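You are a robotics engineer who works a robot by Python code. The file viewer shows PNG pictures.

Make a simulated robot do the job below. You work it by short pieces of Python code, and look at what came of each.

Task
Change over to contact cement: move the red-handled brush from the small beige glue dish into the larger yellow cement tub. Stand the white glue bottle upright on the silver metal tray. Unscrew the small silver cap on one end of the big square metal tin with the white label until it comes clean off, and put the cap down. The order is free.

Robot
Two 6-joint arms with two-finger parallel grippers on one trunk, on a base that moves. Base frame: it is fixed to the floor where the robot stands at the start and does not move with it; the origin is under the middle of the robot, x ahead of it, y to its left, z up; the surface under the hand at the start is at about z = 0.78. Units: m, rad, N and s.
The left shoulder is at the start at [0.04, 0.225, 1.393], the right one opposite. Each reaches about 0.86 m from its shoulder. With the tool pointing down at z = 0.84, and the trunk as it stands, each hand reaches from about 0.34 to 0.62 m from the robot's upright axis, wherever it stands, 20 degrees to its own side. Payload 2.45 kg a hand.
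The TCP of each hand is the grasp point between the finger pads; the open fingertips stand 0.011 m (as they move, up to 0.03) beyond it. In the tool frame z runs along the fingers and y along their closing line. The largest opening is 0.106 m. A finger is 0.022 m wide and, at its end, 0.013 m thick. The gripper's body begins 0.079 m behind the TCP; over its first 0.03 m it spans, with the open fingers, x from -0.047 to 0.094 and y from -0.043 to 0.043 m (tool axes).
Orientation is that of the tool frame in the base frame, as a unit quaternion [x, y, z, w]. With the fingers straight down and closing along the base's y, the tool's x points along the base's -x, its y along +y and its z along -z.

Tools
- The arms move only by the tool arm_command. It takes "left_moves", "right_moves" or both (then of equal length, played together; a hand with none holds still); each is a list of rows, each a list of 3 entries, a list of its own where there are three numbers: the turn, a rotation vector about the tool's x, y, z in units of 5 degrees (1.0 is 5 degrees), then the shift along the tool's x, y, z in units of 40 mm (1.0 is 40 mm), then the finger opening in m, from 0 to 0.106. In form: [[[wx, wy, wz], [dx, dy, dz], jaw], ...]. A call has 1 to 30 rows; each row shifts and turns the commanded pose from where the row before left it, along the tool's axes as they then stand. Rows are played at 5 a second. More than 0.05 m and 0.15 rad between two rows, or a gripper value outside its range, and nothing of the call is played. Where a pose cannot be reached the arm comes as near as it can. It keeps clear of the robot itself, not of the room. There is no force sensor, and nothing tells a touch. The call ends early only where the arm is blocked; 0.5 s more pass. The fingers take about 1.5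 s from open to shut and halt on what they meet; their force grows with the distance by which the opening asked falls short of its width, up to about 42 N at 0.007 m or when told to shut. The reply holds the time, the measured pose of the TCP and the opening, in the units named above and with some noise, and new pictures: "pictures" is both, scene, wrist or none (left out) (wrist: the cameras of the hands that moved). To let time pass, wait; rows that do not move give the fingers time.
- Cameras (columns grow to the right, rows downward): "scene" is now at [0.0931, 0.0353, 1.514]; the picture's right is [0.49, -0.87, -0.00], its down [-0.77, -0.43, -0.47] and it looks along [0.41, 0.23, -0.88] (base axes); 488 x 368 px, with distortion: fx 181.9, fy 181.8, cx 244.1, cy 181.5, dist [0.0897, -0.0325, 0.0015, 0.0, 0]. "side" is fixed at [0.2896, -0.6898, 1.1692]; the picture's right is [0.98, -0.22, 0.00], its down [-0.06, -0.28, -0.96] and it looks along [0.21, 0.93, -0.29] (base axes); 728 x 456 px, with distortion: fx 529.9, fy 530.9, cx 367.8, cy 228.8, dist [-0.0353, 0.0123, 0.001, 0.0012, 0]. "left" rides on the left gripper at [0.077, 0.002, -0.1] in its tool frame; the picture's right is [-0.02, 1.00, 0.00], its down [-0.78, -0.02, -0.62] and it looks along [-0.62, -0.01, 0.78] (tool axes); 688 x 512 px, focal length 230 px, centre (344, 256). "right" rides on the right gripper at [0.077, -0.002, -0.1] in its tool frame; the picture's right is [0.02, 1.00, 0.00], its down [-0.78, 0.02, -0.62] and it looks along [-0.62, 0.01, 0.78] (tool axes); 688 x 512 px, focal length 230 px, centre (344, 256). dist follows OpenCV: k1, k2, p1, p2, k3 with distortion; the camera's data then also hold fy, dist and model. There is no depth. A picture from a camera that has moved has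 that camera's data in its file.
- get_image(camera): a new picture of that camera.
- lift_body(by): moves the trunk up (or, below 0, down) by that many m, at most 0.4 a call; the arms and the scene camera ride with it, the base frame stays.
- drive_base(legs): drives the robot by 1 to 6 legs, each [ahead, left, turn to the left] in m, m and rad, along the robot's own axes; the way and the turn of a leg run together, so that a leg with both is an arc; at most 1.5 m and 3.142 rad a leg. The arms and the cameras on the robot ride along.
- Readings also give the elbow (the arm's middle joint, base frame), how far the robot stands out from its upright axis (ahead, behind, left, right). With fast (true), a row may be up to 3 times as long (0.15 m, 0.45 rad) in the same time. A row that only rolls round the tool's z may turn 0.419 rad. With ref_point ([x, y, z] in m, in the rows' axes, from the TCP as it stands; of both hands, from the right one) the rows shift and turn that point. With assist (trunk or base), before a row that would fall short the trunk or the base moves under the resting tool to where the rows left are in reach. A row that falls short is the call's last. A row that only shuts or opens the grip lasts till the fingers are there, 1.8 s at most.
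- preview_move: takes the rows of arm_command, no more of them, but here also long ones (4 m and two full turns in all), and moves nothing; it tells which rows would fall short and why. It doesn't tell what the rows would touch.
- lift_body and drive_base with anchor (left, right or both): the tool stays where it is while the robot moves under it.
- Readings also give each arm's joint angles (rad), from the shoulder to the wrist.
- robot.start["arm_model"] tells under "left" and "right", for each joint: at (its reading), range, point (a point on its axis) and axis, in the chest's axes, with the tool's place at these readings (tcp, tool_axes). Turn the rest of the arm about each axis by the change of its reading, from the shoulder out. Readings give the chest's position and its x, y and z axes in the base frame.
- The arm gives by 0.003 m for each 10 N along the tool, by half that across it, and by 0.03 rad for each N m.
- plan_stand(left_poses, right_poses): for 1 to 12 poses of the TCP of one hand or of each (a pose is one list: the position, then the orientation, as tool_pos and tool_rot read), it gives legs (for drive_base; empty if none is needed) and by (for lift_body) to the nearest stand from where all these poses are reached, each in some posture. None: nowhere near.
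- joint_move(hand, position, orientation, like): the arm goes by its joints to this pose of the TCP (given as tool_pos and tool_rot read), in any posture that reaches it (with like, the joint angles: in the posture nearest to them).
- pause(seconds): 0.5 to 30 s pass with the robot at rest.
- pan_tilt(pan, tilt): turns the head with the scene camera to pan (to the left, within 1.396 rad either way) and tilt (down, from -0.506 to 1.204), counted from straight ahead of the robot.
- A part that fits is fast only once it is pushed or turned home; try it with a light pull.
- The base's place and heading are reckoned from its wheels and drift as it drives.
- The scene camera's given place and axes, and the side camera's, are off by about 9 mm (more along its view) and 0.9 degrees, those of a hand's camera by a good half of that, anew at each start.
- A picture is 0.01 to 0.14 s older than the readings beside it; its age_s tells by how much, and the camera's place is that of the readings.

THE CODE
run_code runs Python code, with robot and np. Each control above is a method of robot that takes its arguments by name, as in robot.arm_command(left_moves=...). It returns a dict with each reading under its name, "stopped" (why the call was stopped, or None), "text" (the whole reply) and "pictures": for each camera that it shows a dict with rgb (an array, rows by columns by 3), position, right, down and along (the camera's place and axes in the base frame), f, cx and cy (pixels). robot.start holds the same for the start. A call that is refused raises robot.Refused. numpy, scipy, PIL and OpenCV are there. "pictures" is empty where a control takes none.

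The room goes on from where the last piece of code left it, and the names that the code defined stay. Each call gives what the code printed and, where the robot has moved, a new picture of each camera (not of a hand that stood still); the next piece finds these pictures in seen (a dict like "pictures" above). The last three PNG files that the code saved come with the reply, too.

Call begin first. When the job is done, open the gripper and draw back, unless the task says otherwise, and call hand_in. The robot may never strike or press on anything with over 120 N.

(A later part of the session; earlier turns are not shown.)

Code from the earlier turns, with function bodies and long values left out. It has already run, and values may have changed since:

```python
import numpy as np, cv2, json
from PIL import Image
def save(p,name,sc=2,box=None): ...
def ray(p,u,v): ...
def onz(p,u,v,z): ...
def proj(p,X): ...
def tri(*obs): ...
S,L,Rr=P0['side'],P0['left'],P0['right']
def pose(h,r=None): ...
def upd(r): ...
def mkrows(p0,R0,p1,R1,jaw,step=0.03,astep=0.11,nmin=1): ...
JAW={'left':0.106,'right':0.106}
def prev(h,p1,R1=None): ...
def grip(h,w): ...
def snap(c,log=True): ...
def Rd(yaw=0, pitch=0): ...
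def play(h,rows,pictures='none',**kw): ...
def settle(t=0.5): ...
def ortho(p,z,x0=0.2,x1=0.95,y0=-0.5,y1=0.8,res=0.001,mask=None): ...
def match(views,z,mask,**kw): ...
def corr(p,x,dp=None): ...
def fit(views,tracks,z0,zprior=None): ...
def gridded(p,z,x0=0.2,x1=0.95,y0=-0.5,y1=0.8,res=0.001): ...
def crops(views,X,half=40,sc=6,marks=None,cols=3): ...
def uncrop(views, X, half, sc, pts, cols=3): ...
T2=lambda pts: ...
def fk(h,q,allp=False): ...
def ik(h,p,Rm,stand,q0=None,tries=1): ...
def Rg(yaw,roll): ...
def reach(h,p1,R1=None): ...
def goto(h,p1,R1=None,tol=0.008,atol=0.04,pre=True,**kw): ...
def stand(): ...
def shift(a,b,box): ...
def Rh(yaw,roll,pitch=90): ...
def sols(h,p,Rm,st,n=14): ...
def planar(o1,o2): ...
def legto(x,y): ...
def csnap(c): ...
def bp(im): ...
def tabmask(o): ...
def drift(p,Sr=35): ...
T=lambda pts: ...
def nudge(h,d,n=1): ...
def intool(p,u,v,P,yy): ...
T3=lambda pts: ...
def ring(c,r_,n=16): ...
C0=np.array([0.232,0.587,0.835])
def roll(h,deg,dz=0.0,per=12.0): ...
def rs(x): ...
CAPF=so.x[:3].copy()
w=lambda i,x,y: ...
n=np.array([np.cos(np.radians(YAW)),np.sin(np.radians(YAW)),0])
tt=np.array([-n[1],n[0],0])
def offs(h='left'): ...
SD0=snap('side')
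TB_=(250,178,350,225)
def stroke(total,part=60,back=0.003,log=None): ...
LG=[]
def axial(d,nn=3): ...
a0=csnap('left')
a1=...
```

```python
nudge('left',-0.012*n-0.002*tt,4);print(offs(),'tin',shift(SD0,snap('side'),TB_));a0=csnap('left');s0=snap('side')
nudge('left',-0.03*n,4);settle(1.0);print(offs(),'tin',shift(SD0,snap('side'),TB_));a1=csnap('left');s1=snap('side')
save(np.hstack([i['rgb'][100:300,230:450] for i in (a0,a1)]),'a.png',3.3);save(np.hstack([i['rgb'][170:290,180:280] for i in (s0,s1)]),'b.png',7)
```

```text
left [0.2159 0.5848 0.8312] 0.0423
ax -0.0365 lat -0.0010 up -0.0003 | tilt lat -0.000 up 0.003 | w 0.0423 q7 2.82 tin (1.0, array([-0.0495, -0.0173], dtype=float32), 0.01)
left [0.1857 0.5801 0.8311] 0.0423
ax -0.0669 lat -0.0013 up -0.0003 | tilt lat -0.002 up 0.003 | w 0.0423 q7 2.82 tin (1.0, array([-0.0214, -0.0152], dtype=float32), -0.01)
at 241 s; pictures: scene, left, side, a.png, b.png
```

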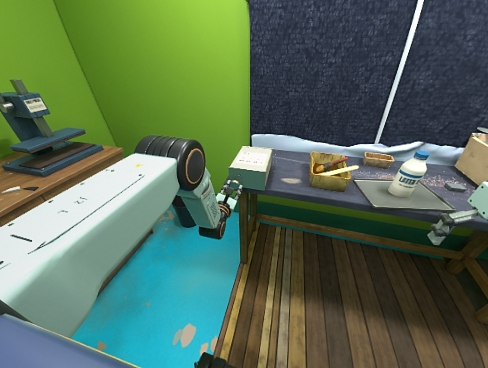

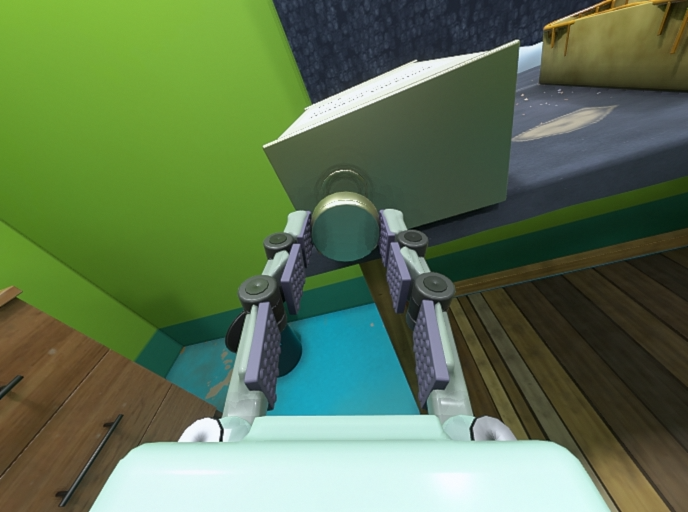

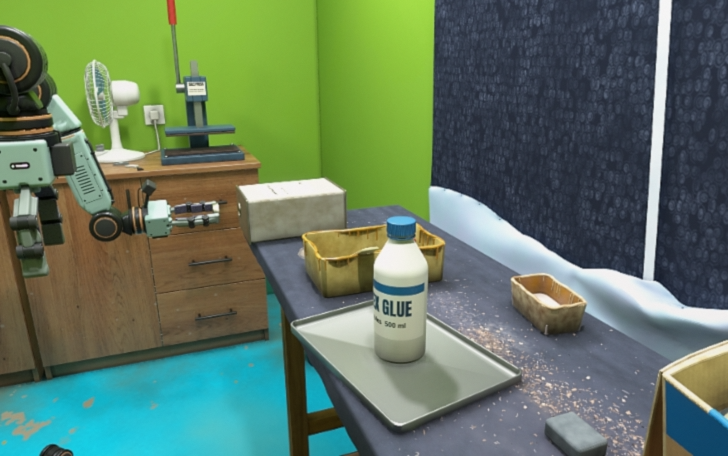

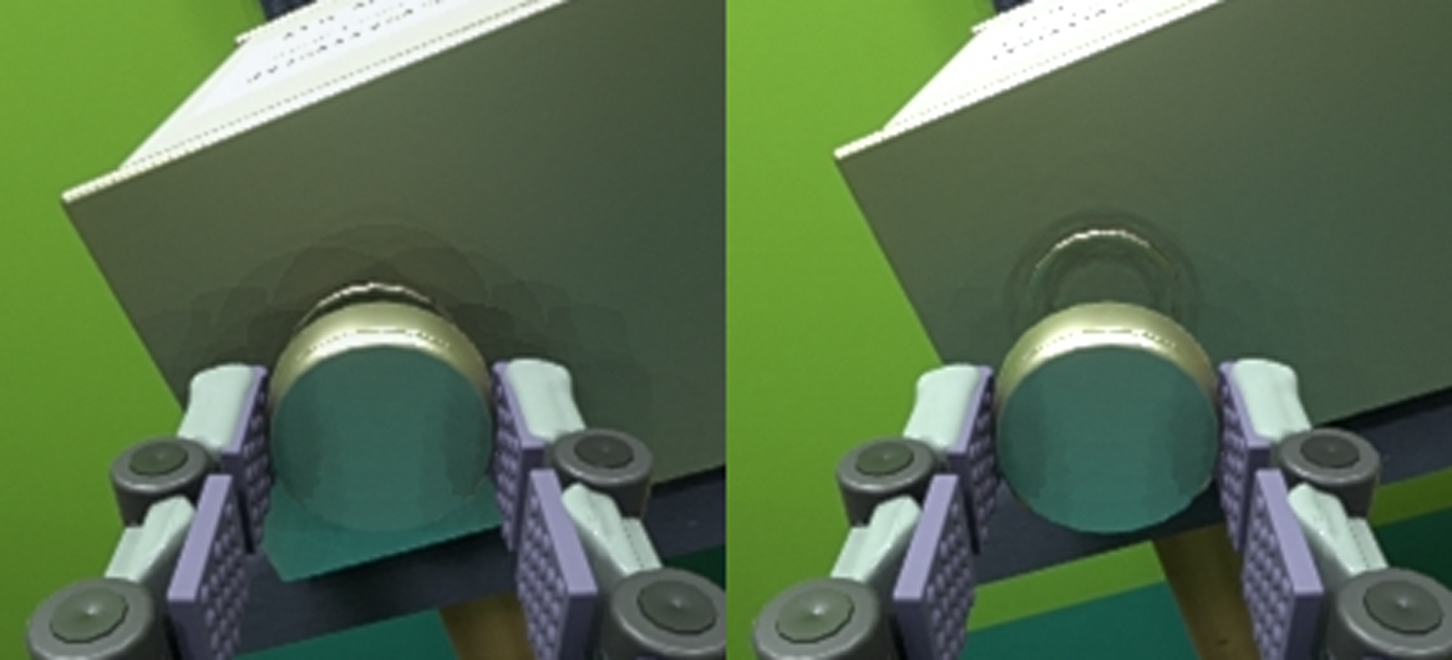

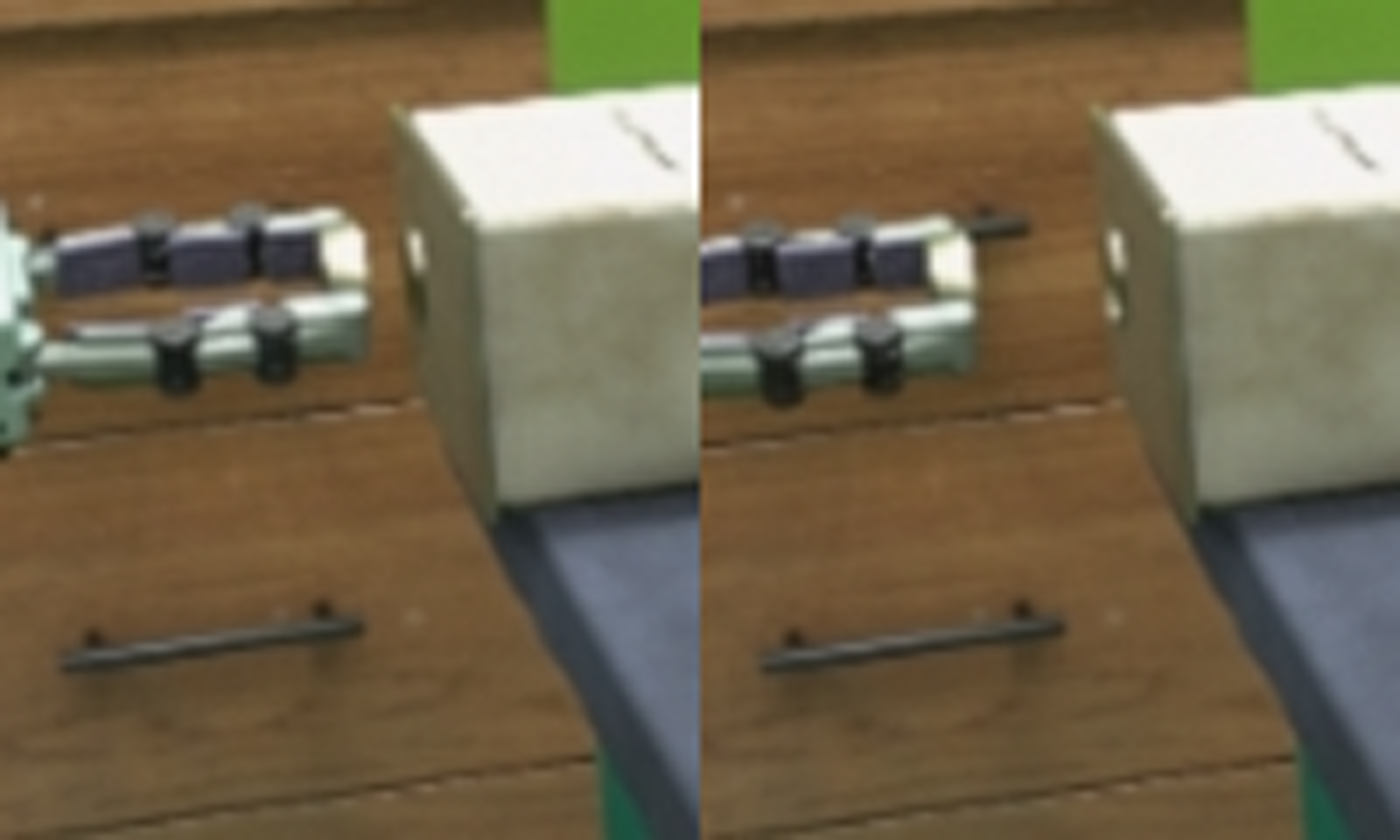

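```python
goto('left',CAPF-0.12*n,pose('left')[1],step=0.015)
roll('left',162,per=12)
goto('left',C0-0.16*n+[0,0,0.08],Rd(7.5,45),step=0.02,astep=0.09)
goto('left',C0-0.21*n+[0,0,0.11],Rd(7.5,0),step=0.02,astep=0.09)
r=upd(robot.lift_body(by=0.155));print(stand(),pose('left')[0],pose('right')[0])
assert pose('left')[0][2]>1.07 and pose('right')[0][2]>1.09 and r['left_gripper_width']>0.04
r=upd(robot.drive_base(legs=[legto(-0.05,0.12)]));print(stand(),pose('left')[0],pose('right')[0],r['left_gripper_width'])
settle();a=csnap('left');drift(a)
Image.fromarray(gridded(a,0.78,x0=0.25,x1=0.8,y0=0.1,y1=0.75)).save('a.png')
```

```text
left at [0.1342 0.5746 0.8315] err [0.0011 0.0002 0.    ] ang 0.0033 w 0.0423 q [1.735, 0.0, 0.0, 1.644, 0.003, 1.485, 2.822]
left at [0.0719 0.5646 0.9134] err [-0.0016 -0.0007 -0.0016] ang 0.0041 w 0.0423 q [2.433, -0.005, 0.0, 2.033, 0.003, 0.384, 0.003]
left at [0.0243 0.5589 0.9449] err [ 0.0004  0.0004 -0.0001] ang 0.0083 w 0.0423 q [2.442, -0.005, 0.0, 1.588, -0.003, -0.855, 0.005]
(-0.4708, 0.2676, np.float64(0.1308665304222544), -0.1251000000000002) [0.0244 0.5578 1.0984] [ 0.0482 -0.0319  1.1137]
(-0.0606, 0.1179, np.float64(0.13510886867201244), -0.1241000000000001) [0.4343 0.4111 1.1006] [ 0.4596 -0.1785  1.1138] 0.0423
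n 161 / 162 scale 1.0024 rot 0.03 deg at [ 0.6546 -0.0535] shift [ 0.0026 -0.0027]
at 260 s; pictures: scene, right, left, side, a.png
```

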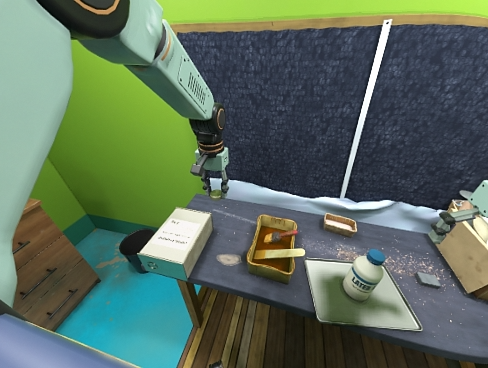

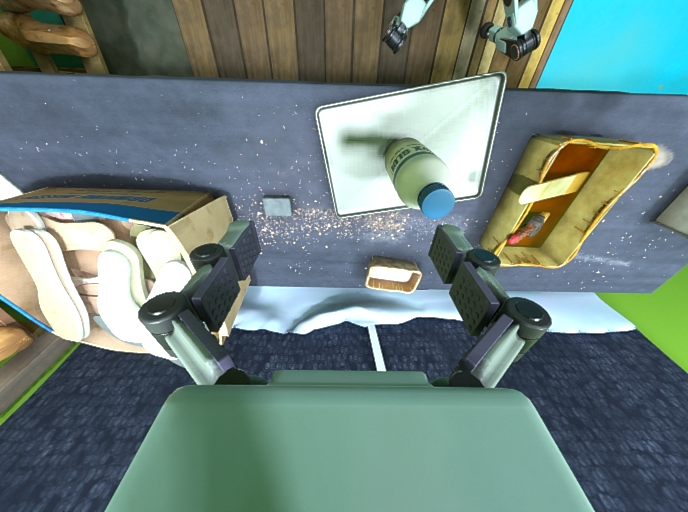

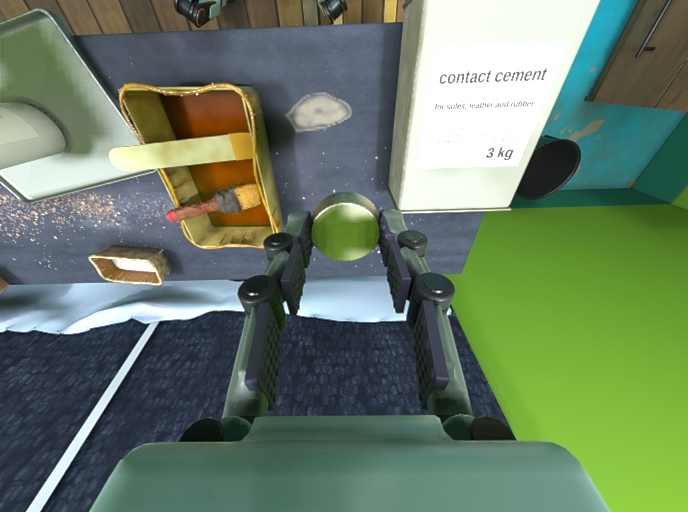

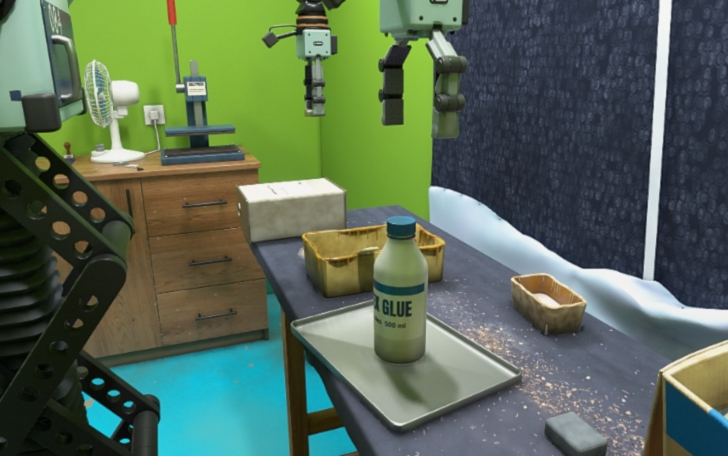

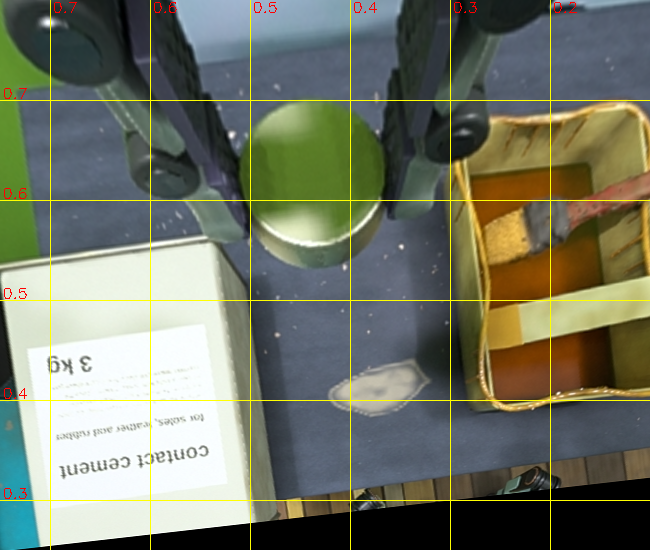

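```python
RC=Rd(7.5,0)
goto('left',[0.475,0.40,0.93],RC,step=0.02)
goto('left',[0.475,0.40,0.845],RC,step=0.015)
goto('left',[0.475,0.40,0.820],RC,step=0.006);settle()
ims=[csnap('left')]
for k in range(8):
    z0=pose('left')[0][2];nudge('left',[0,0,-0.002])
    z=pose('left')[0][2]
    if (z0-z<0.0006 and z<0.8145) or z<0.809:break
ims.append(csnap('left'))
save(np.hstack([i['rgb'][130:300,250:440] for i in ims]),'a.png',3.5)
```

```text
left at [0.4744 0.3993 0.93  ] err [-0.0006 -0.0007  0.    ] ang 0.0032 w 0.0423 q [2.0, -0.04, 0.0, 1.333, 0.028, -0.668, 0.014]
left at [0.476  0.4015 0.8444] err [ 0.001   0.0015 -0.0006] ang 0.0048 w 0.0423 q [1.773, -0.031, 0.0, 1.173, 0.014, -0.602, 0.01]
left at [0.4744 0.3995 0.8204] err [-0.0006 -0.0005  0.0004] ang 0.0059 w 0.0423 q [1.707, -0.035, 0.0, 1.117, 0.01, -0.592, 0.026]
left [0.4734 0.3999 0.8193] 0.0423
left [0.474  0.3999 0.8163] 0.0423
left [0.4738 0.3989 0.8142] 0.0423
left [0.4738 0.3986 0.8123] 0.0423
left [0.4748 0.3981 0.811 ] 0.0423
left [0.4749 0.3981 0.8109] 0.0423
at 269 s; pictures: scene, left, side, a.png
```

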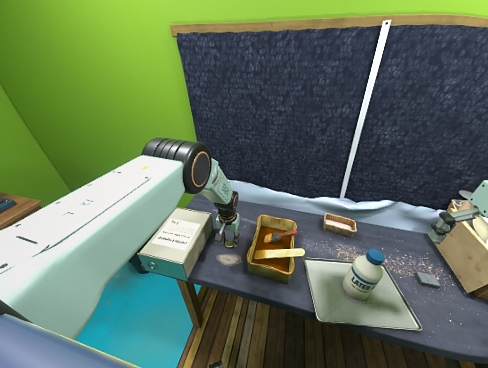

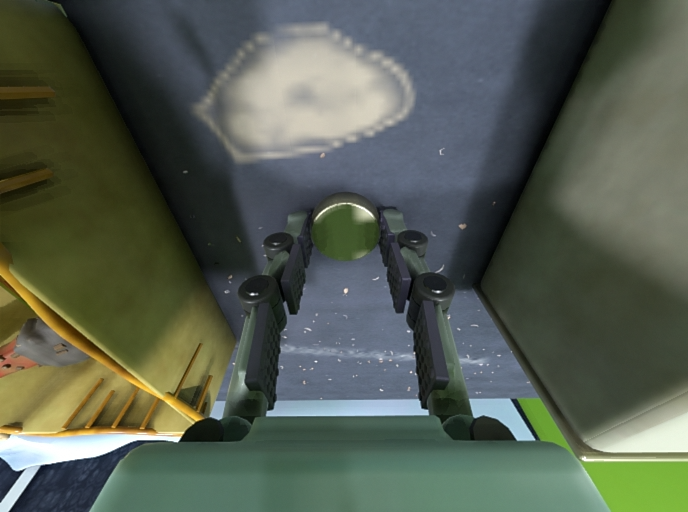

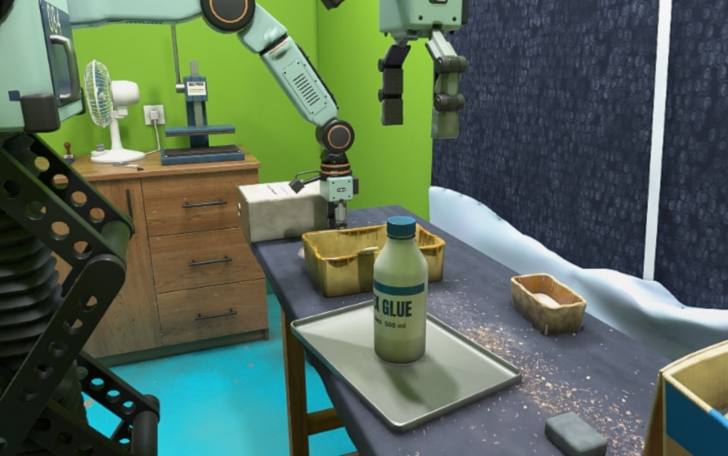

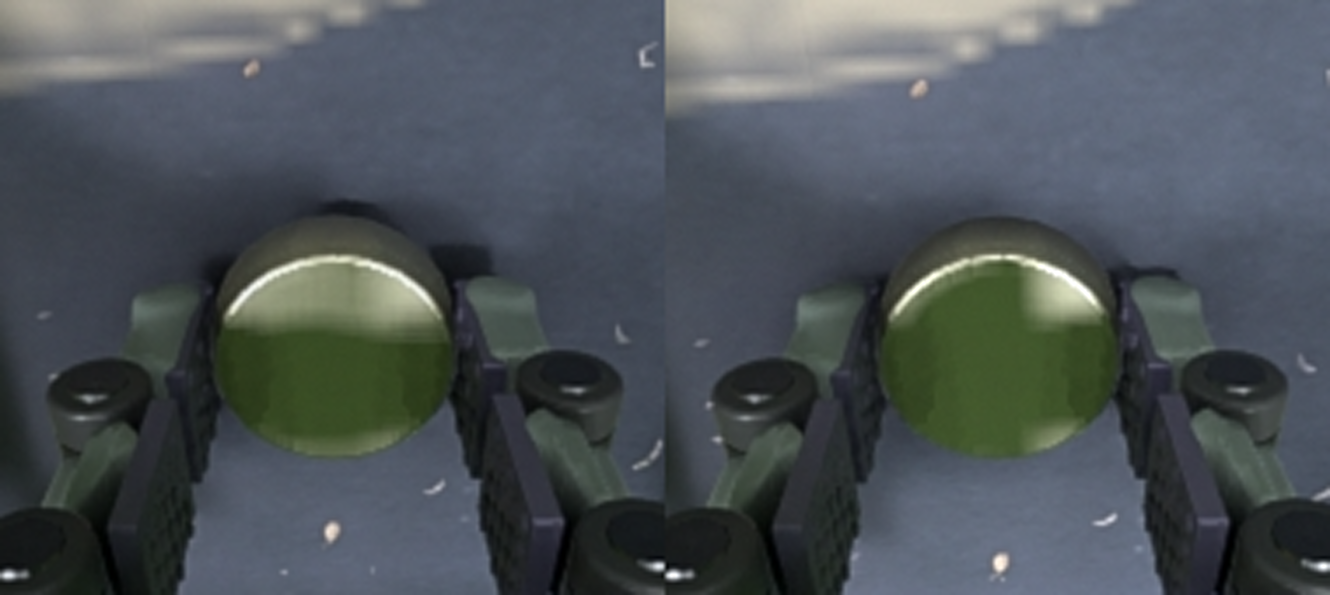

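```python
nudge('left',[0,0,0.0015])
grip('left',0.062);settle()
goto('left',[0.475,0.399,0.86],RC,step=0.01)
goto('left',[0.47,0.40,1.0],RC,step=0.025)
goto('left',[0.45,0.40,1.08],RC,jaw=0.106,step=0.025)
settle(4.0)
FL=csnap('left');FR=csnap('right');FSd=snap('side')
for nm,bx in dict(tin=(250,178,350,225),dish=(505,300,590,340),tray=(285,318,370,400),block=(535,405,615,456),box=(655,345,728,456),tub=(298,245,370,300)).items():
    try: print(nm,shift(S,FSd,bx))
    except Exception as e: print(nm,'no fit')
save(FL,'a.png',2);save(FSd,'b.png',3,(210,160,620,440))
r=upd(robot.pan_tilt(pan=0.45,tilt=0.68));save(r['pictures']['scene'],'c.png',4,(110,170,440,368))
```

```text
left [0.475  0.3982 0.8109] 0.0423
left width 0.0625
left at [0.4727 0.3999 0.8573] err [-0.0023  0.0009 -0.0027] ang 0.0066 w 0.0625 q [1.817, -0.037, 0.0, 1.218, 0.012, -0.592, 0.017]
left at [0.4721 0.4022 1.0013] err [0.0021 0.0022 0.0013] ang 0.004 w 0.0625 q [2.169, -0.038, 0.0, 1.408, 0.031, -0.761, 0.0]
left at [0.4487 0.3979 1.0815] err [-0.0013 -0.0021  0.0015] ang 0.0084 w 0.106 q [2.382, -0.038, 0.0, 1.534, 0.042, -0.852, 0.002]
tin (0.973, array([-0.3659,  0.3455], dtype=float32), -0.48)
dish (0.69, array([0.2166, 0.4335], dtype=float32), -1.83)
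tray (0.971, array([ 1.0982, -0.605 ], dtype=float32), 1.06)
block (0.999, array([-0.0627,  0.0605], dtype=float32), -0.06)
box (0.999, array([-0.0538,  0.022 ], dtype=float32), -0.0)
tub (0.911, array([ 1.1227, -0.8797], dtype=float32), 1.14)
at 281 s; pictures: scene, left, side, a.png, b.png, c.png
```

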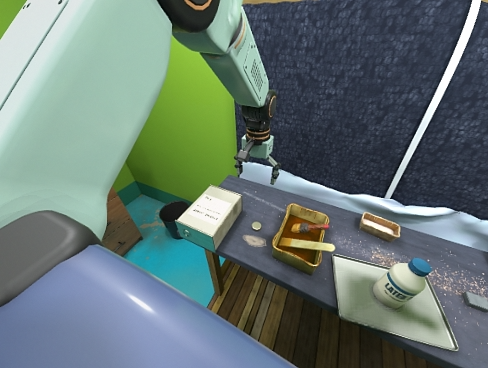

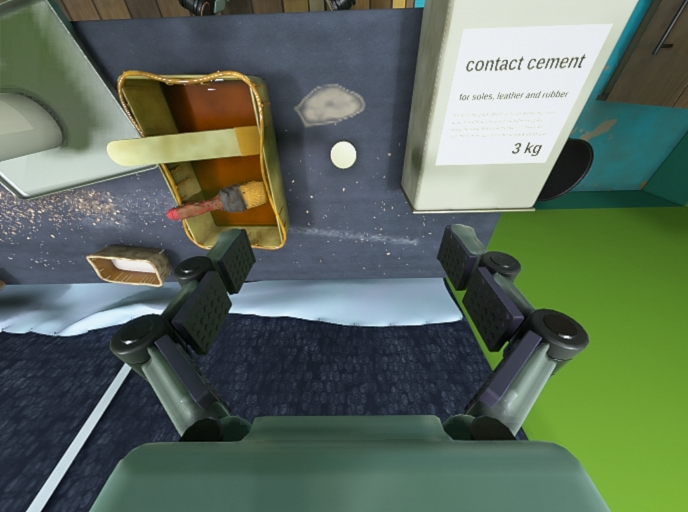

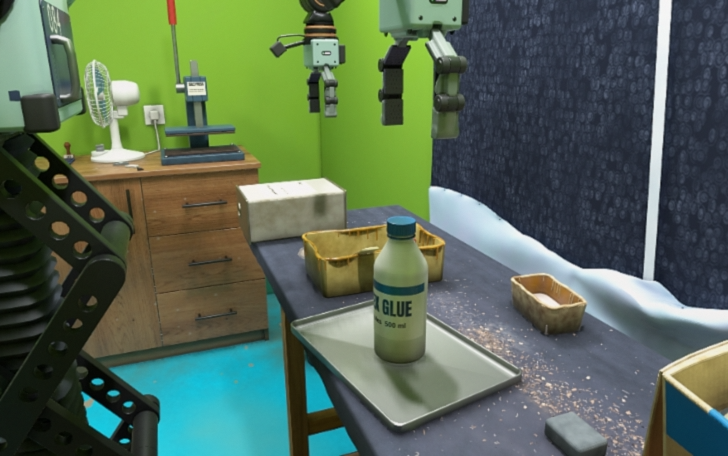

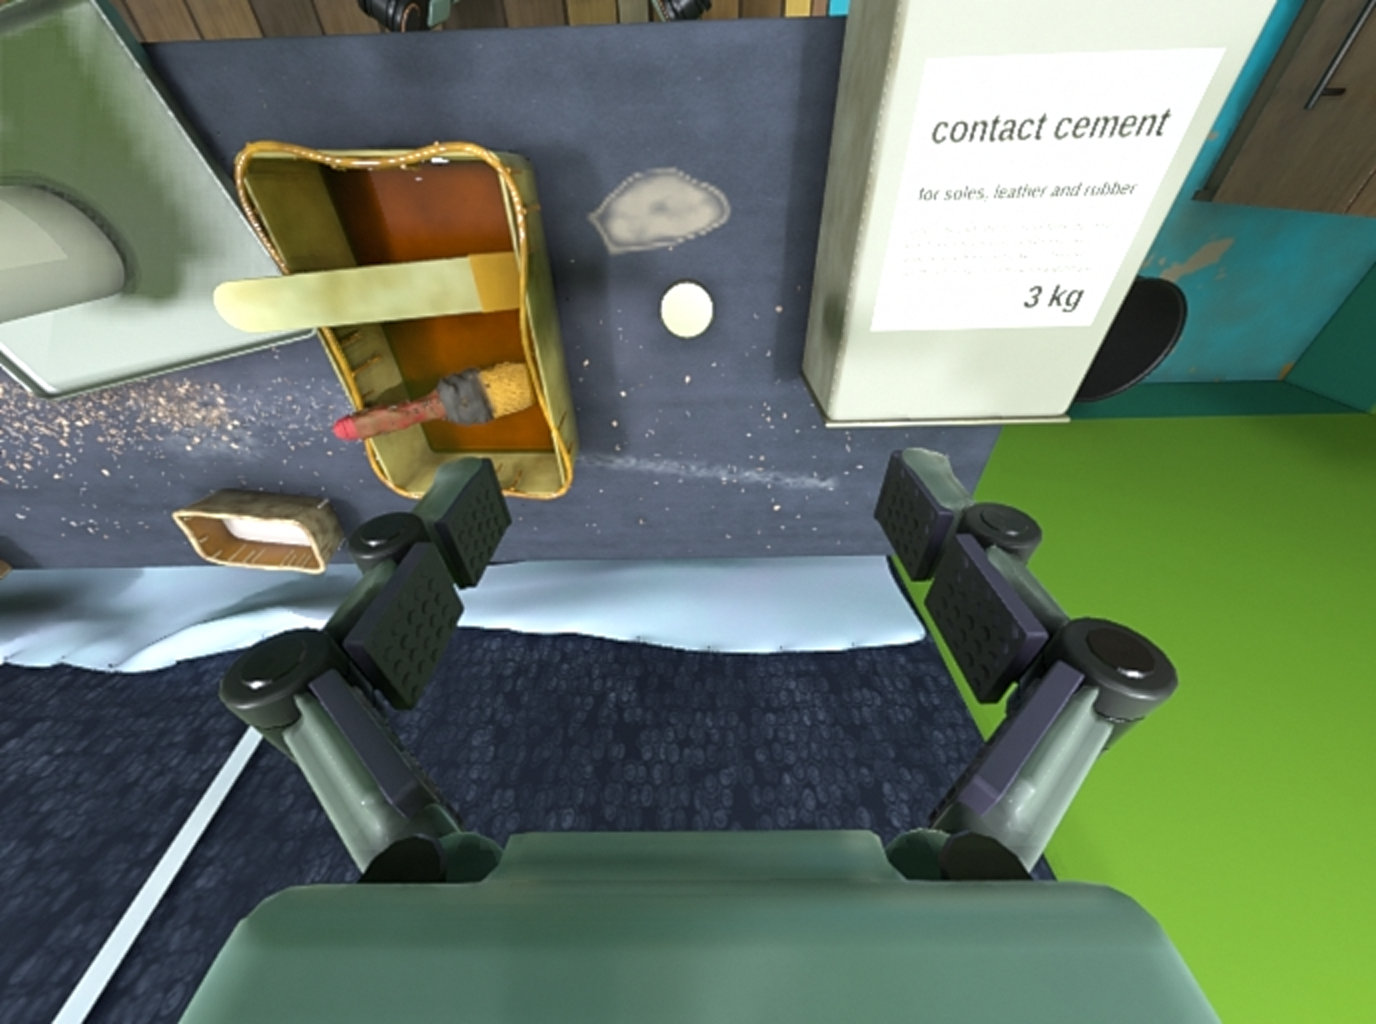

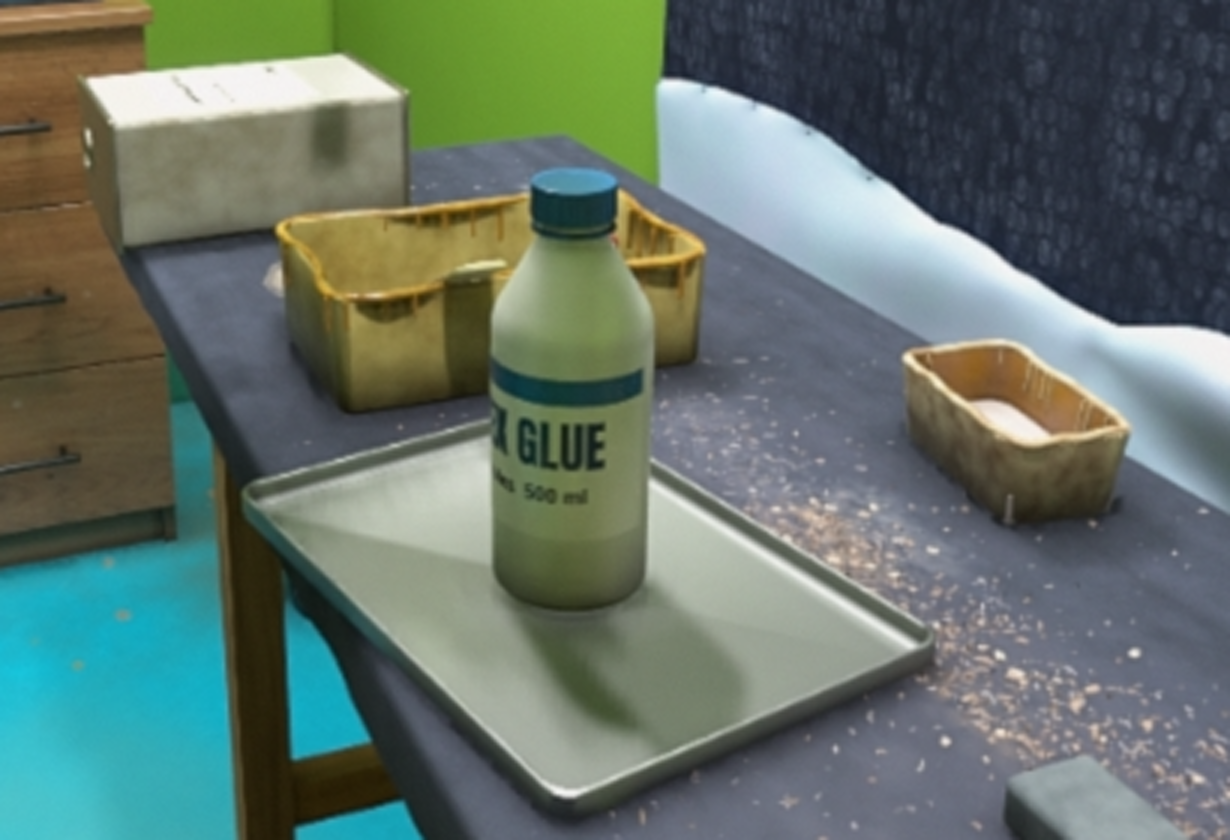

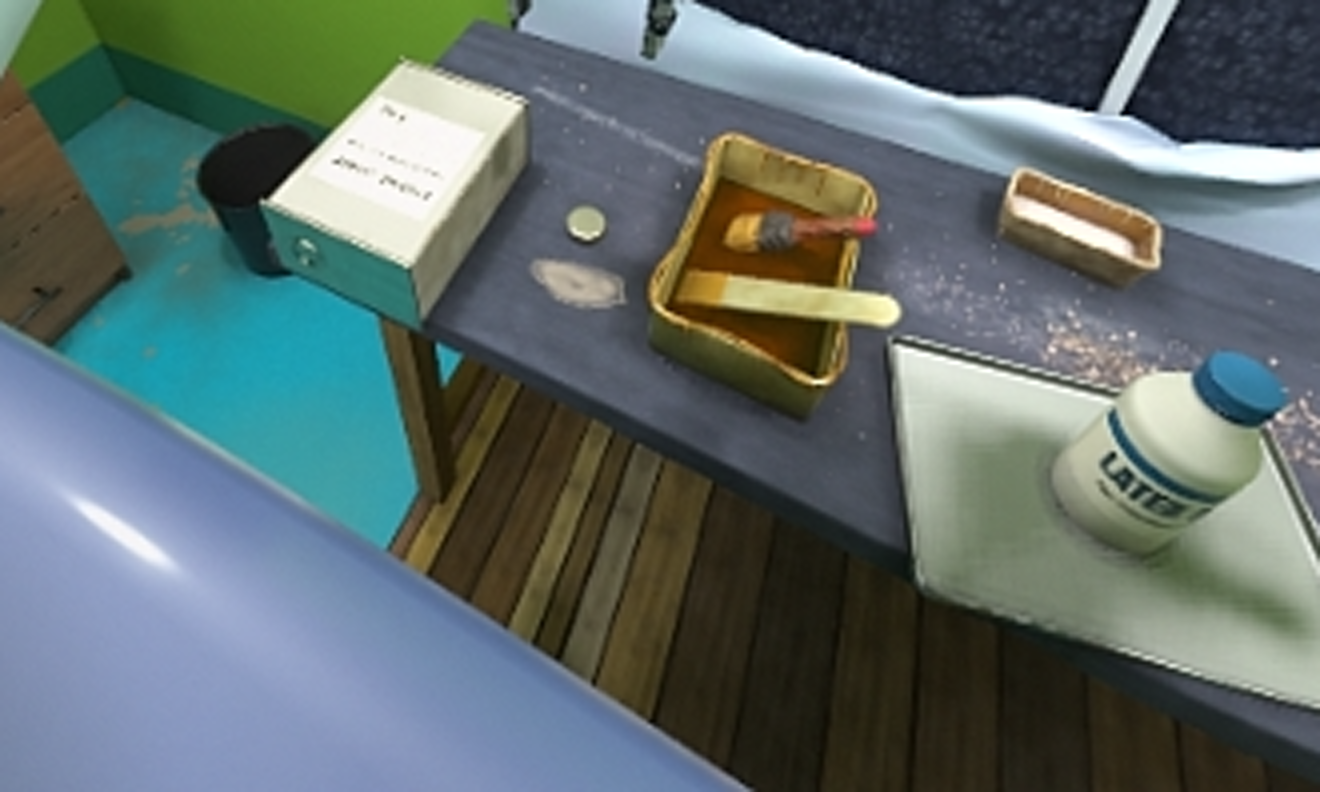

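```python
r=upd(robot.drive_base(legs=[[-0.22,0,0]]))
r=settle(3.0);print(r['left_tool_pos'],r['right_tool_pos'],r['left_gripper_width'],r['right_gripper_width'])
r=upd(robot.pan_tilt(pan=0.1,tilt=0.62));save(r['pictures']['scene'],'a.png',4,(130,140,470,330))
```

```text
[0.2236, 0.369, 1.0795] [0.2381, -0.2091, 1.1144] 0.106 0.1056
at 290 s; pictures: scene, right, left, side, a.png
```

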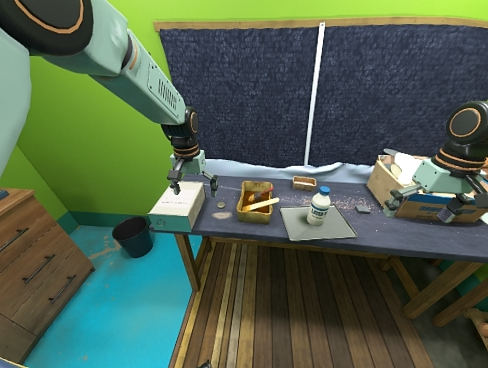

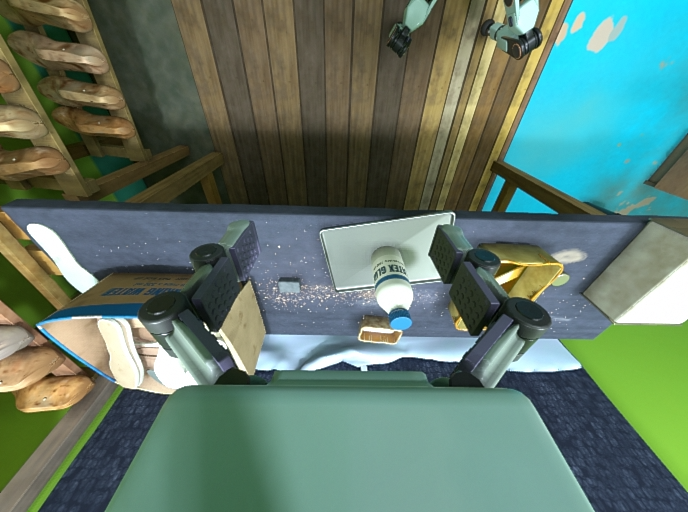

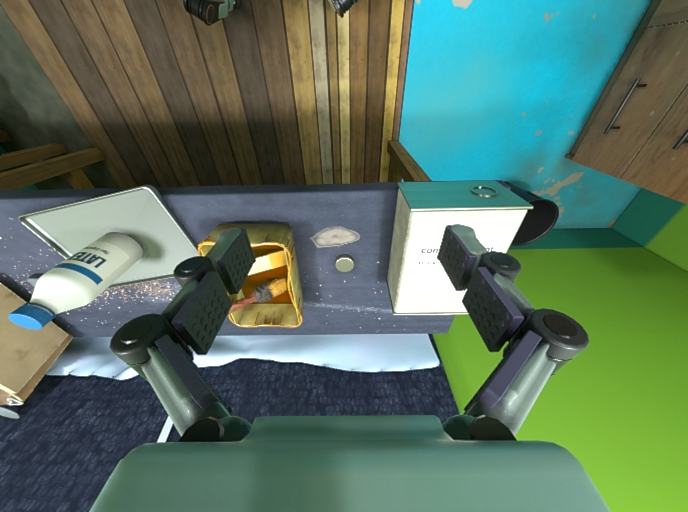

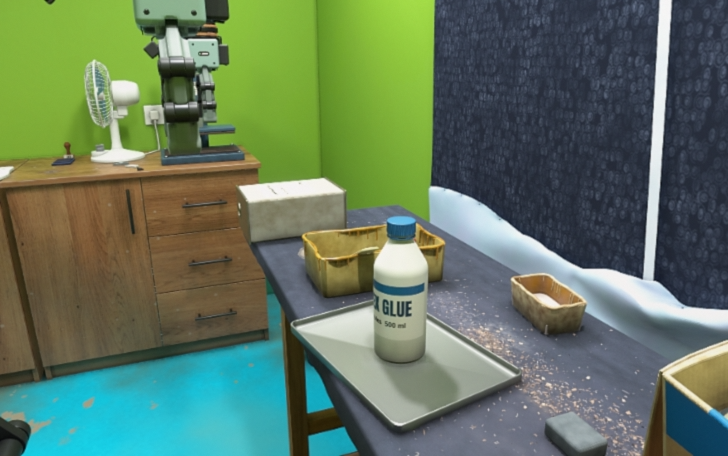

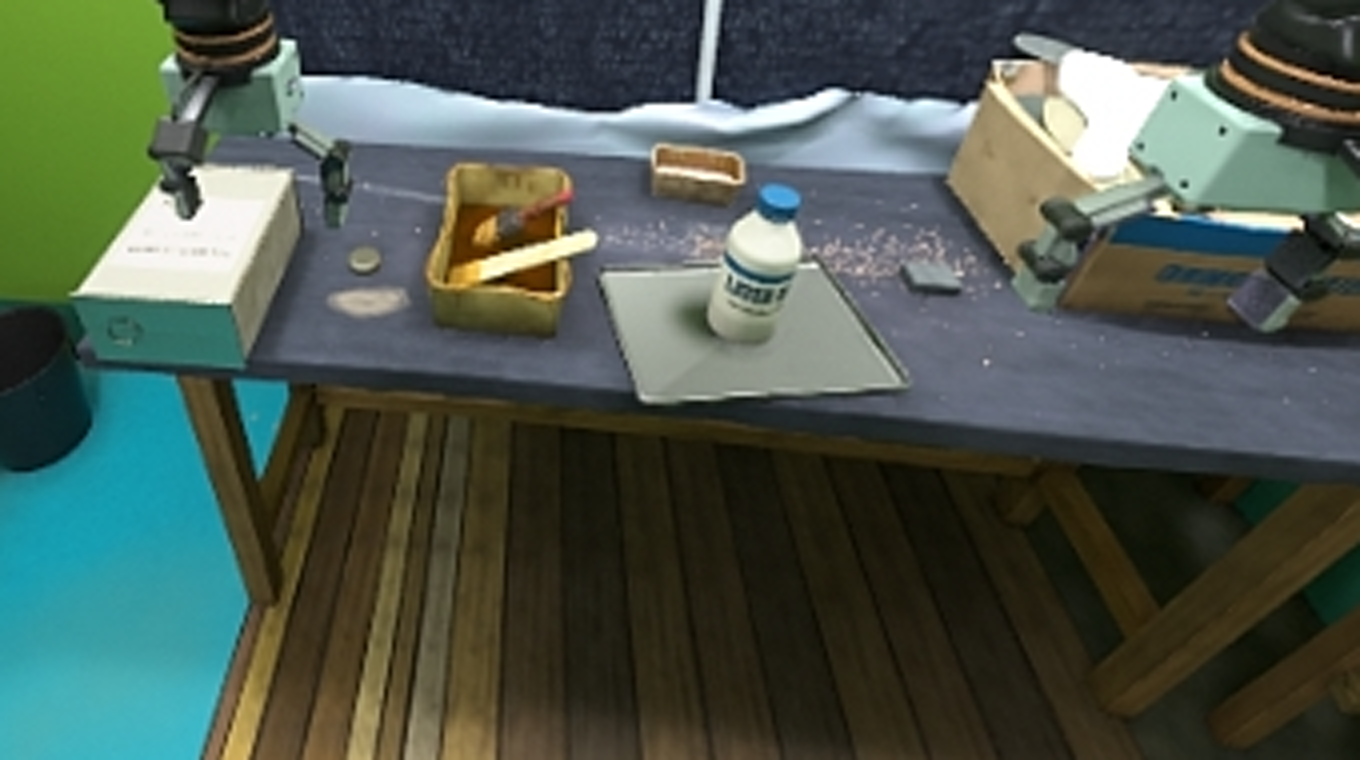

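Request:
hand_in()

```text
Handed in.
```

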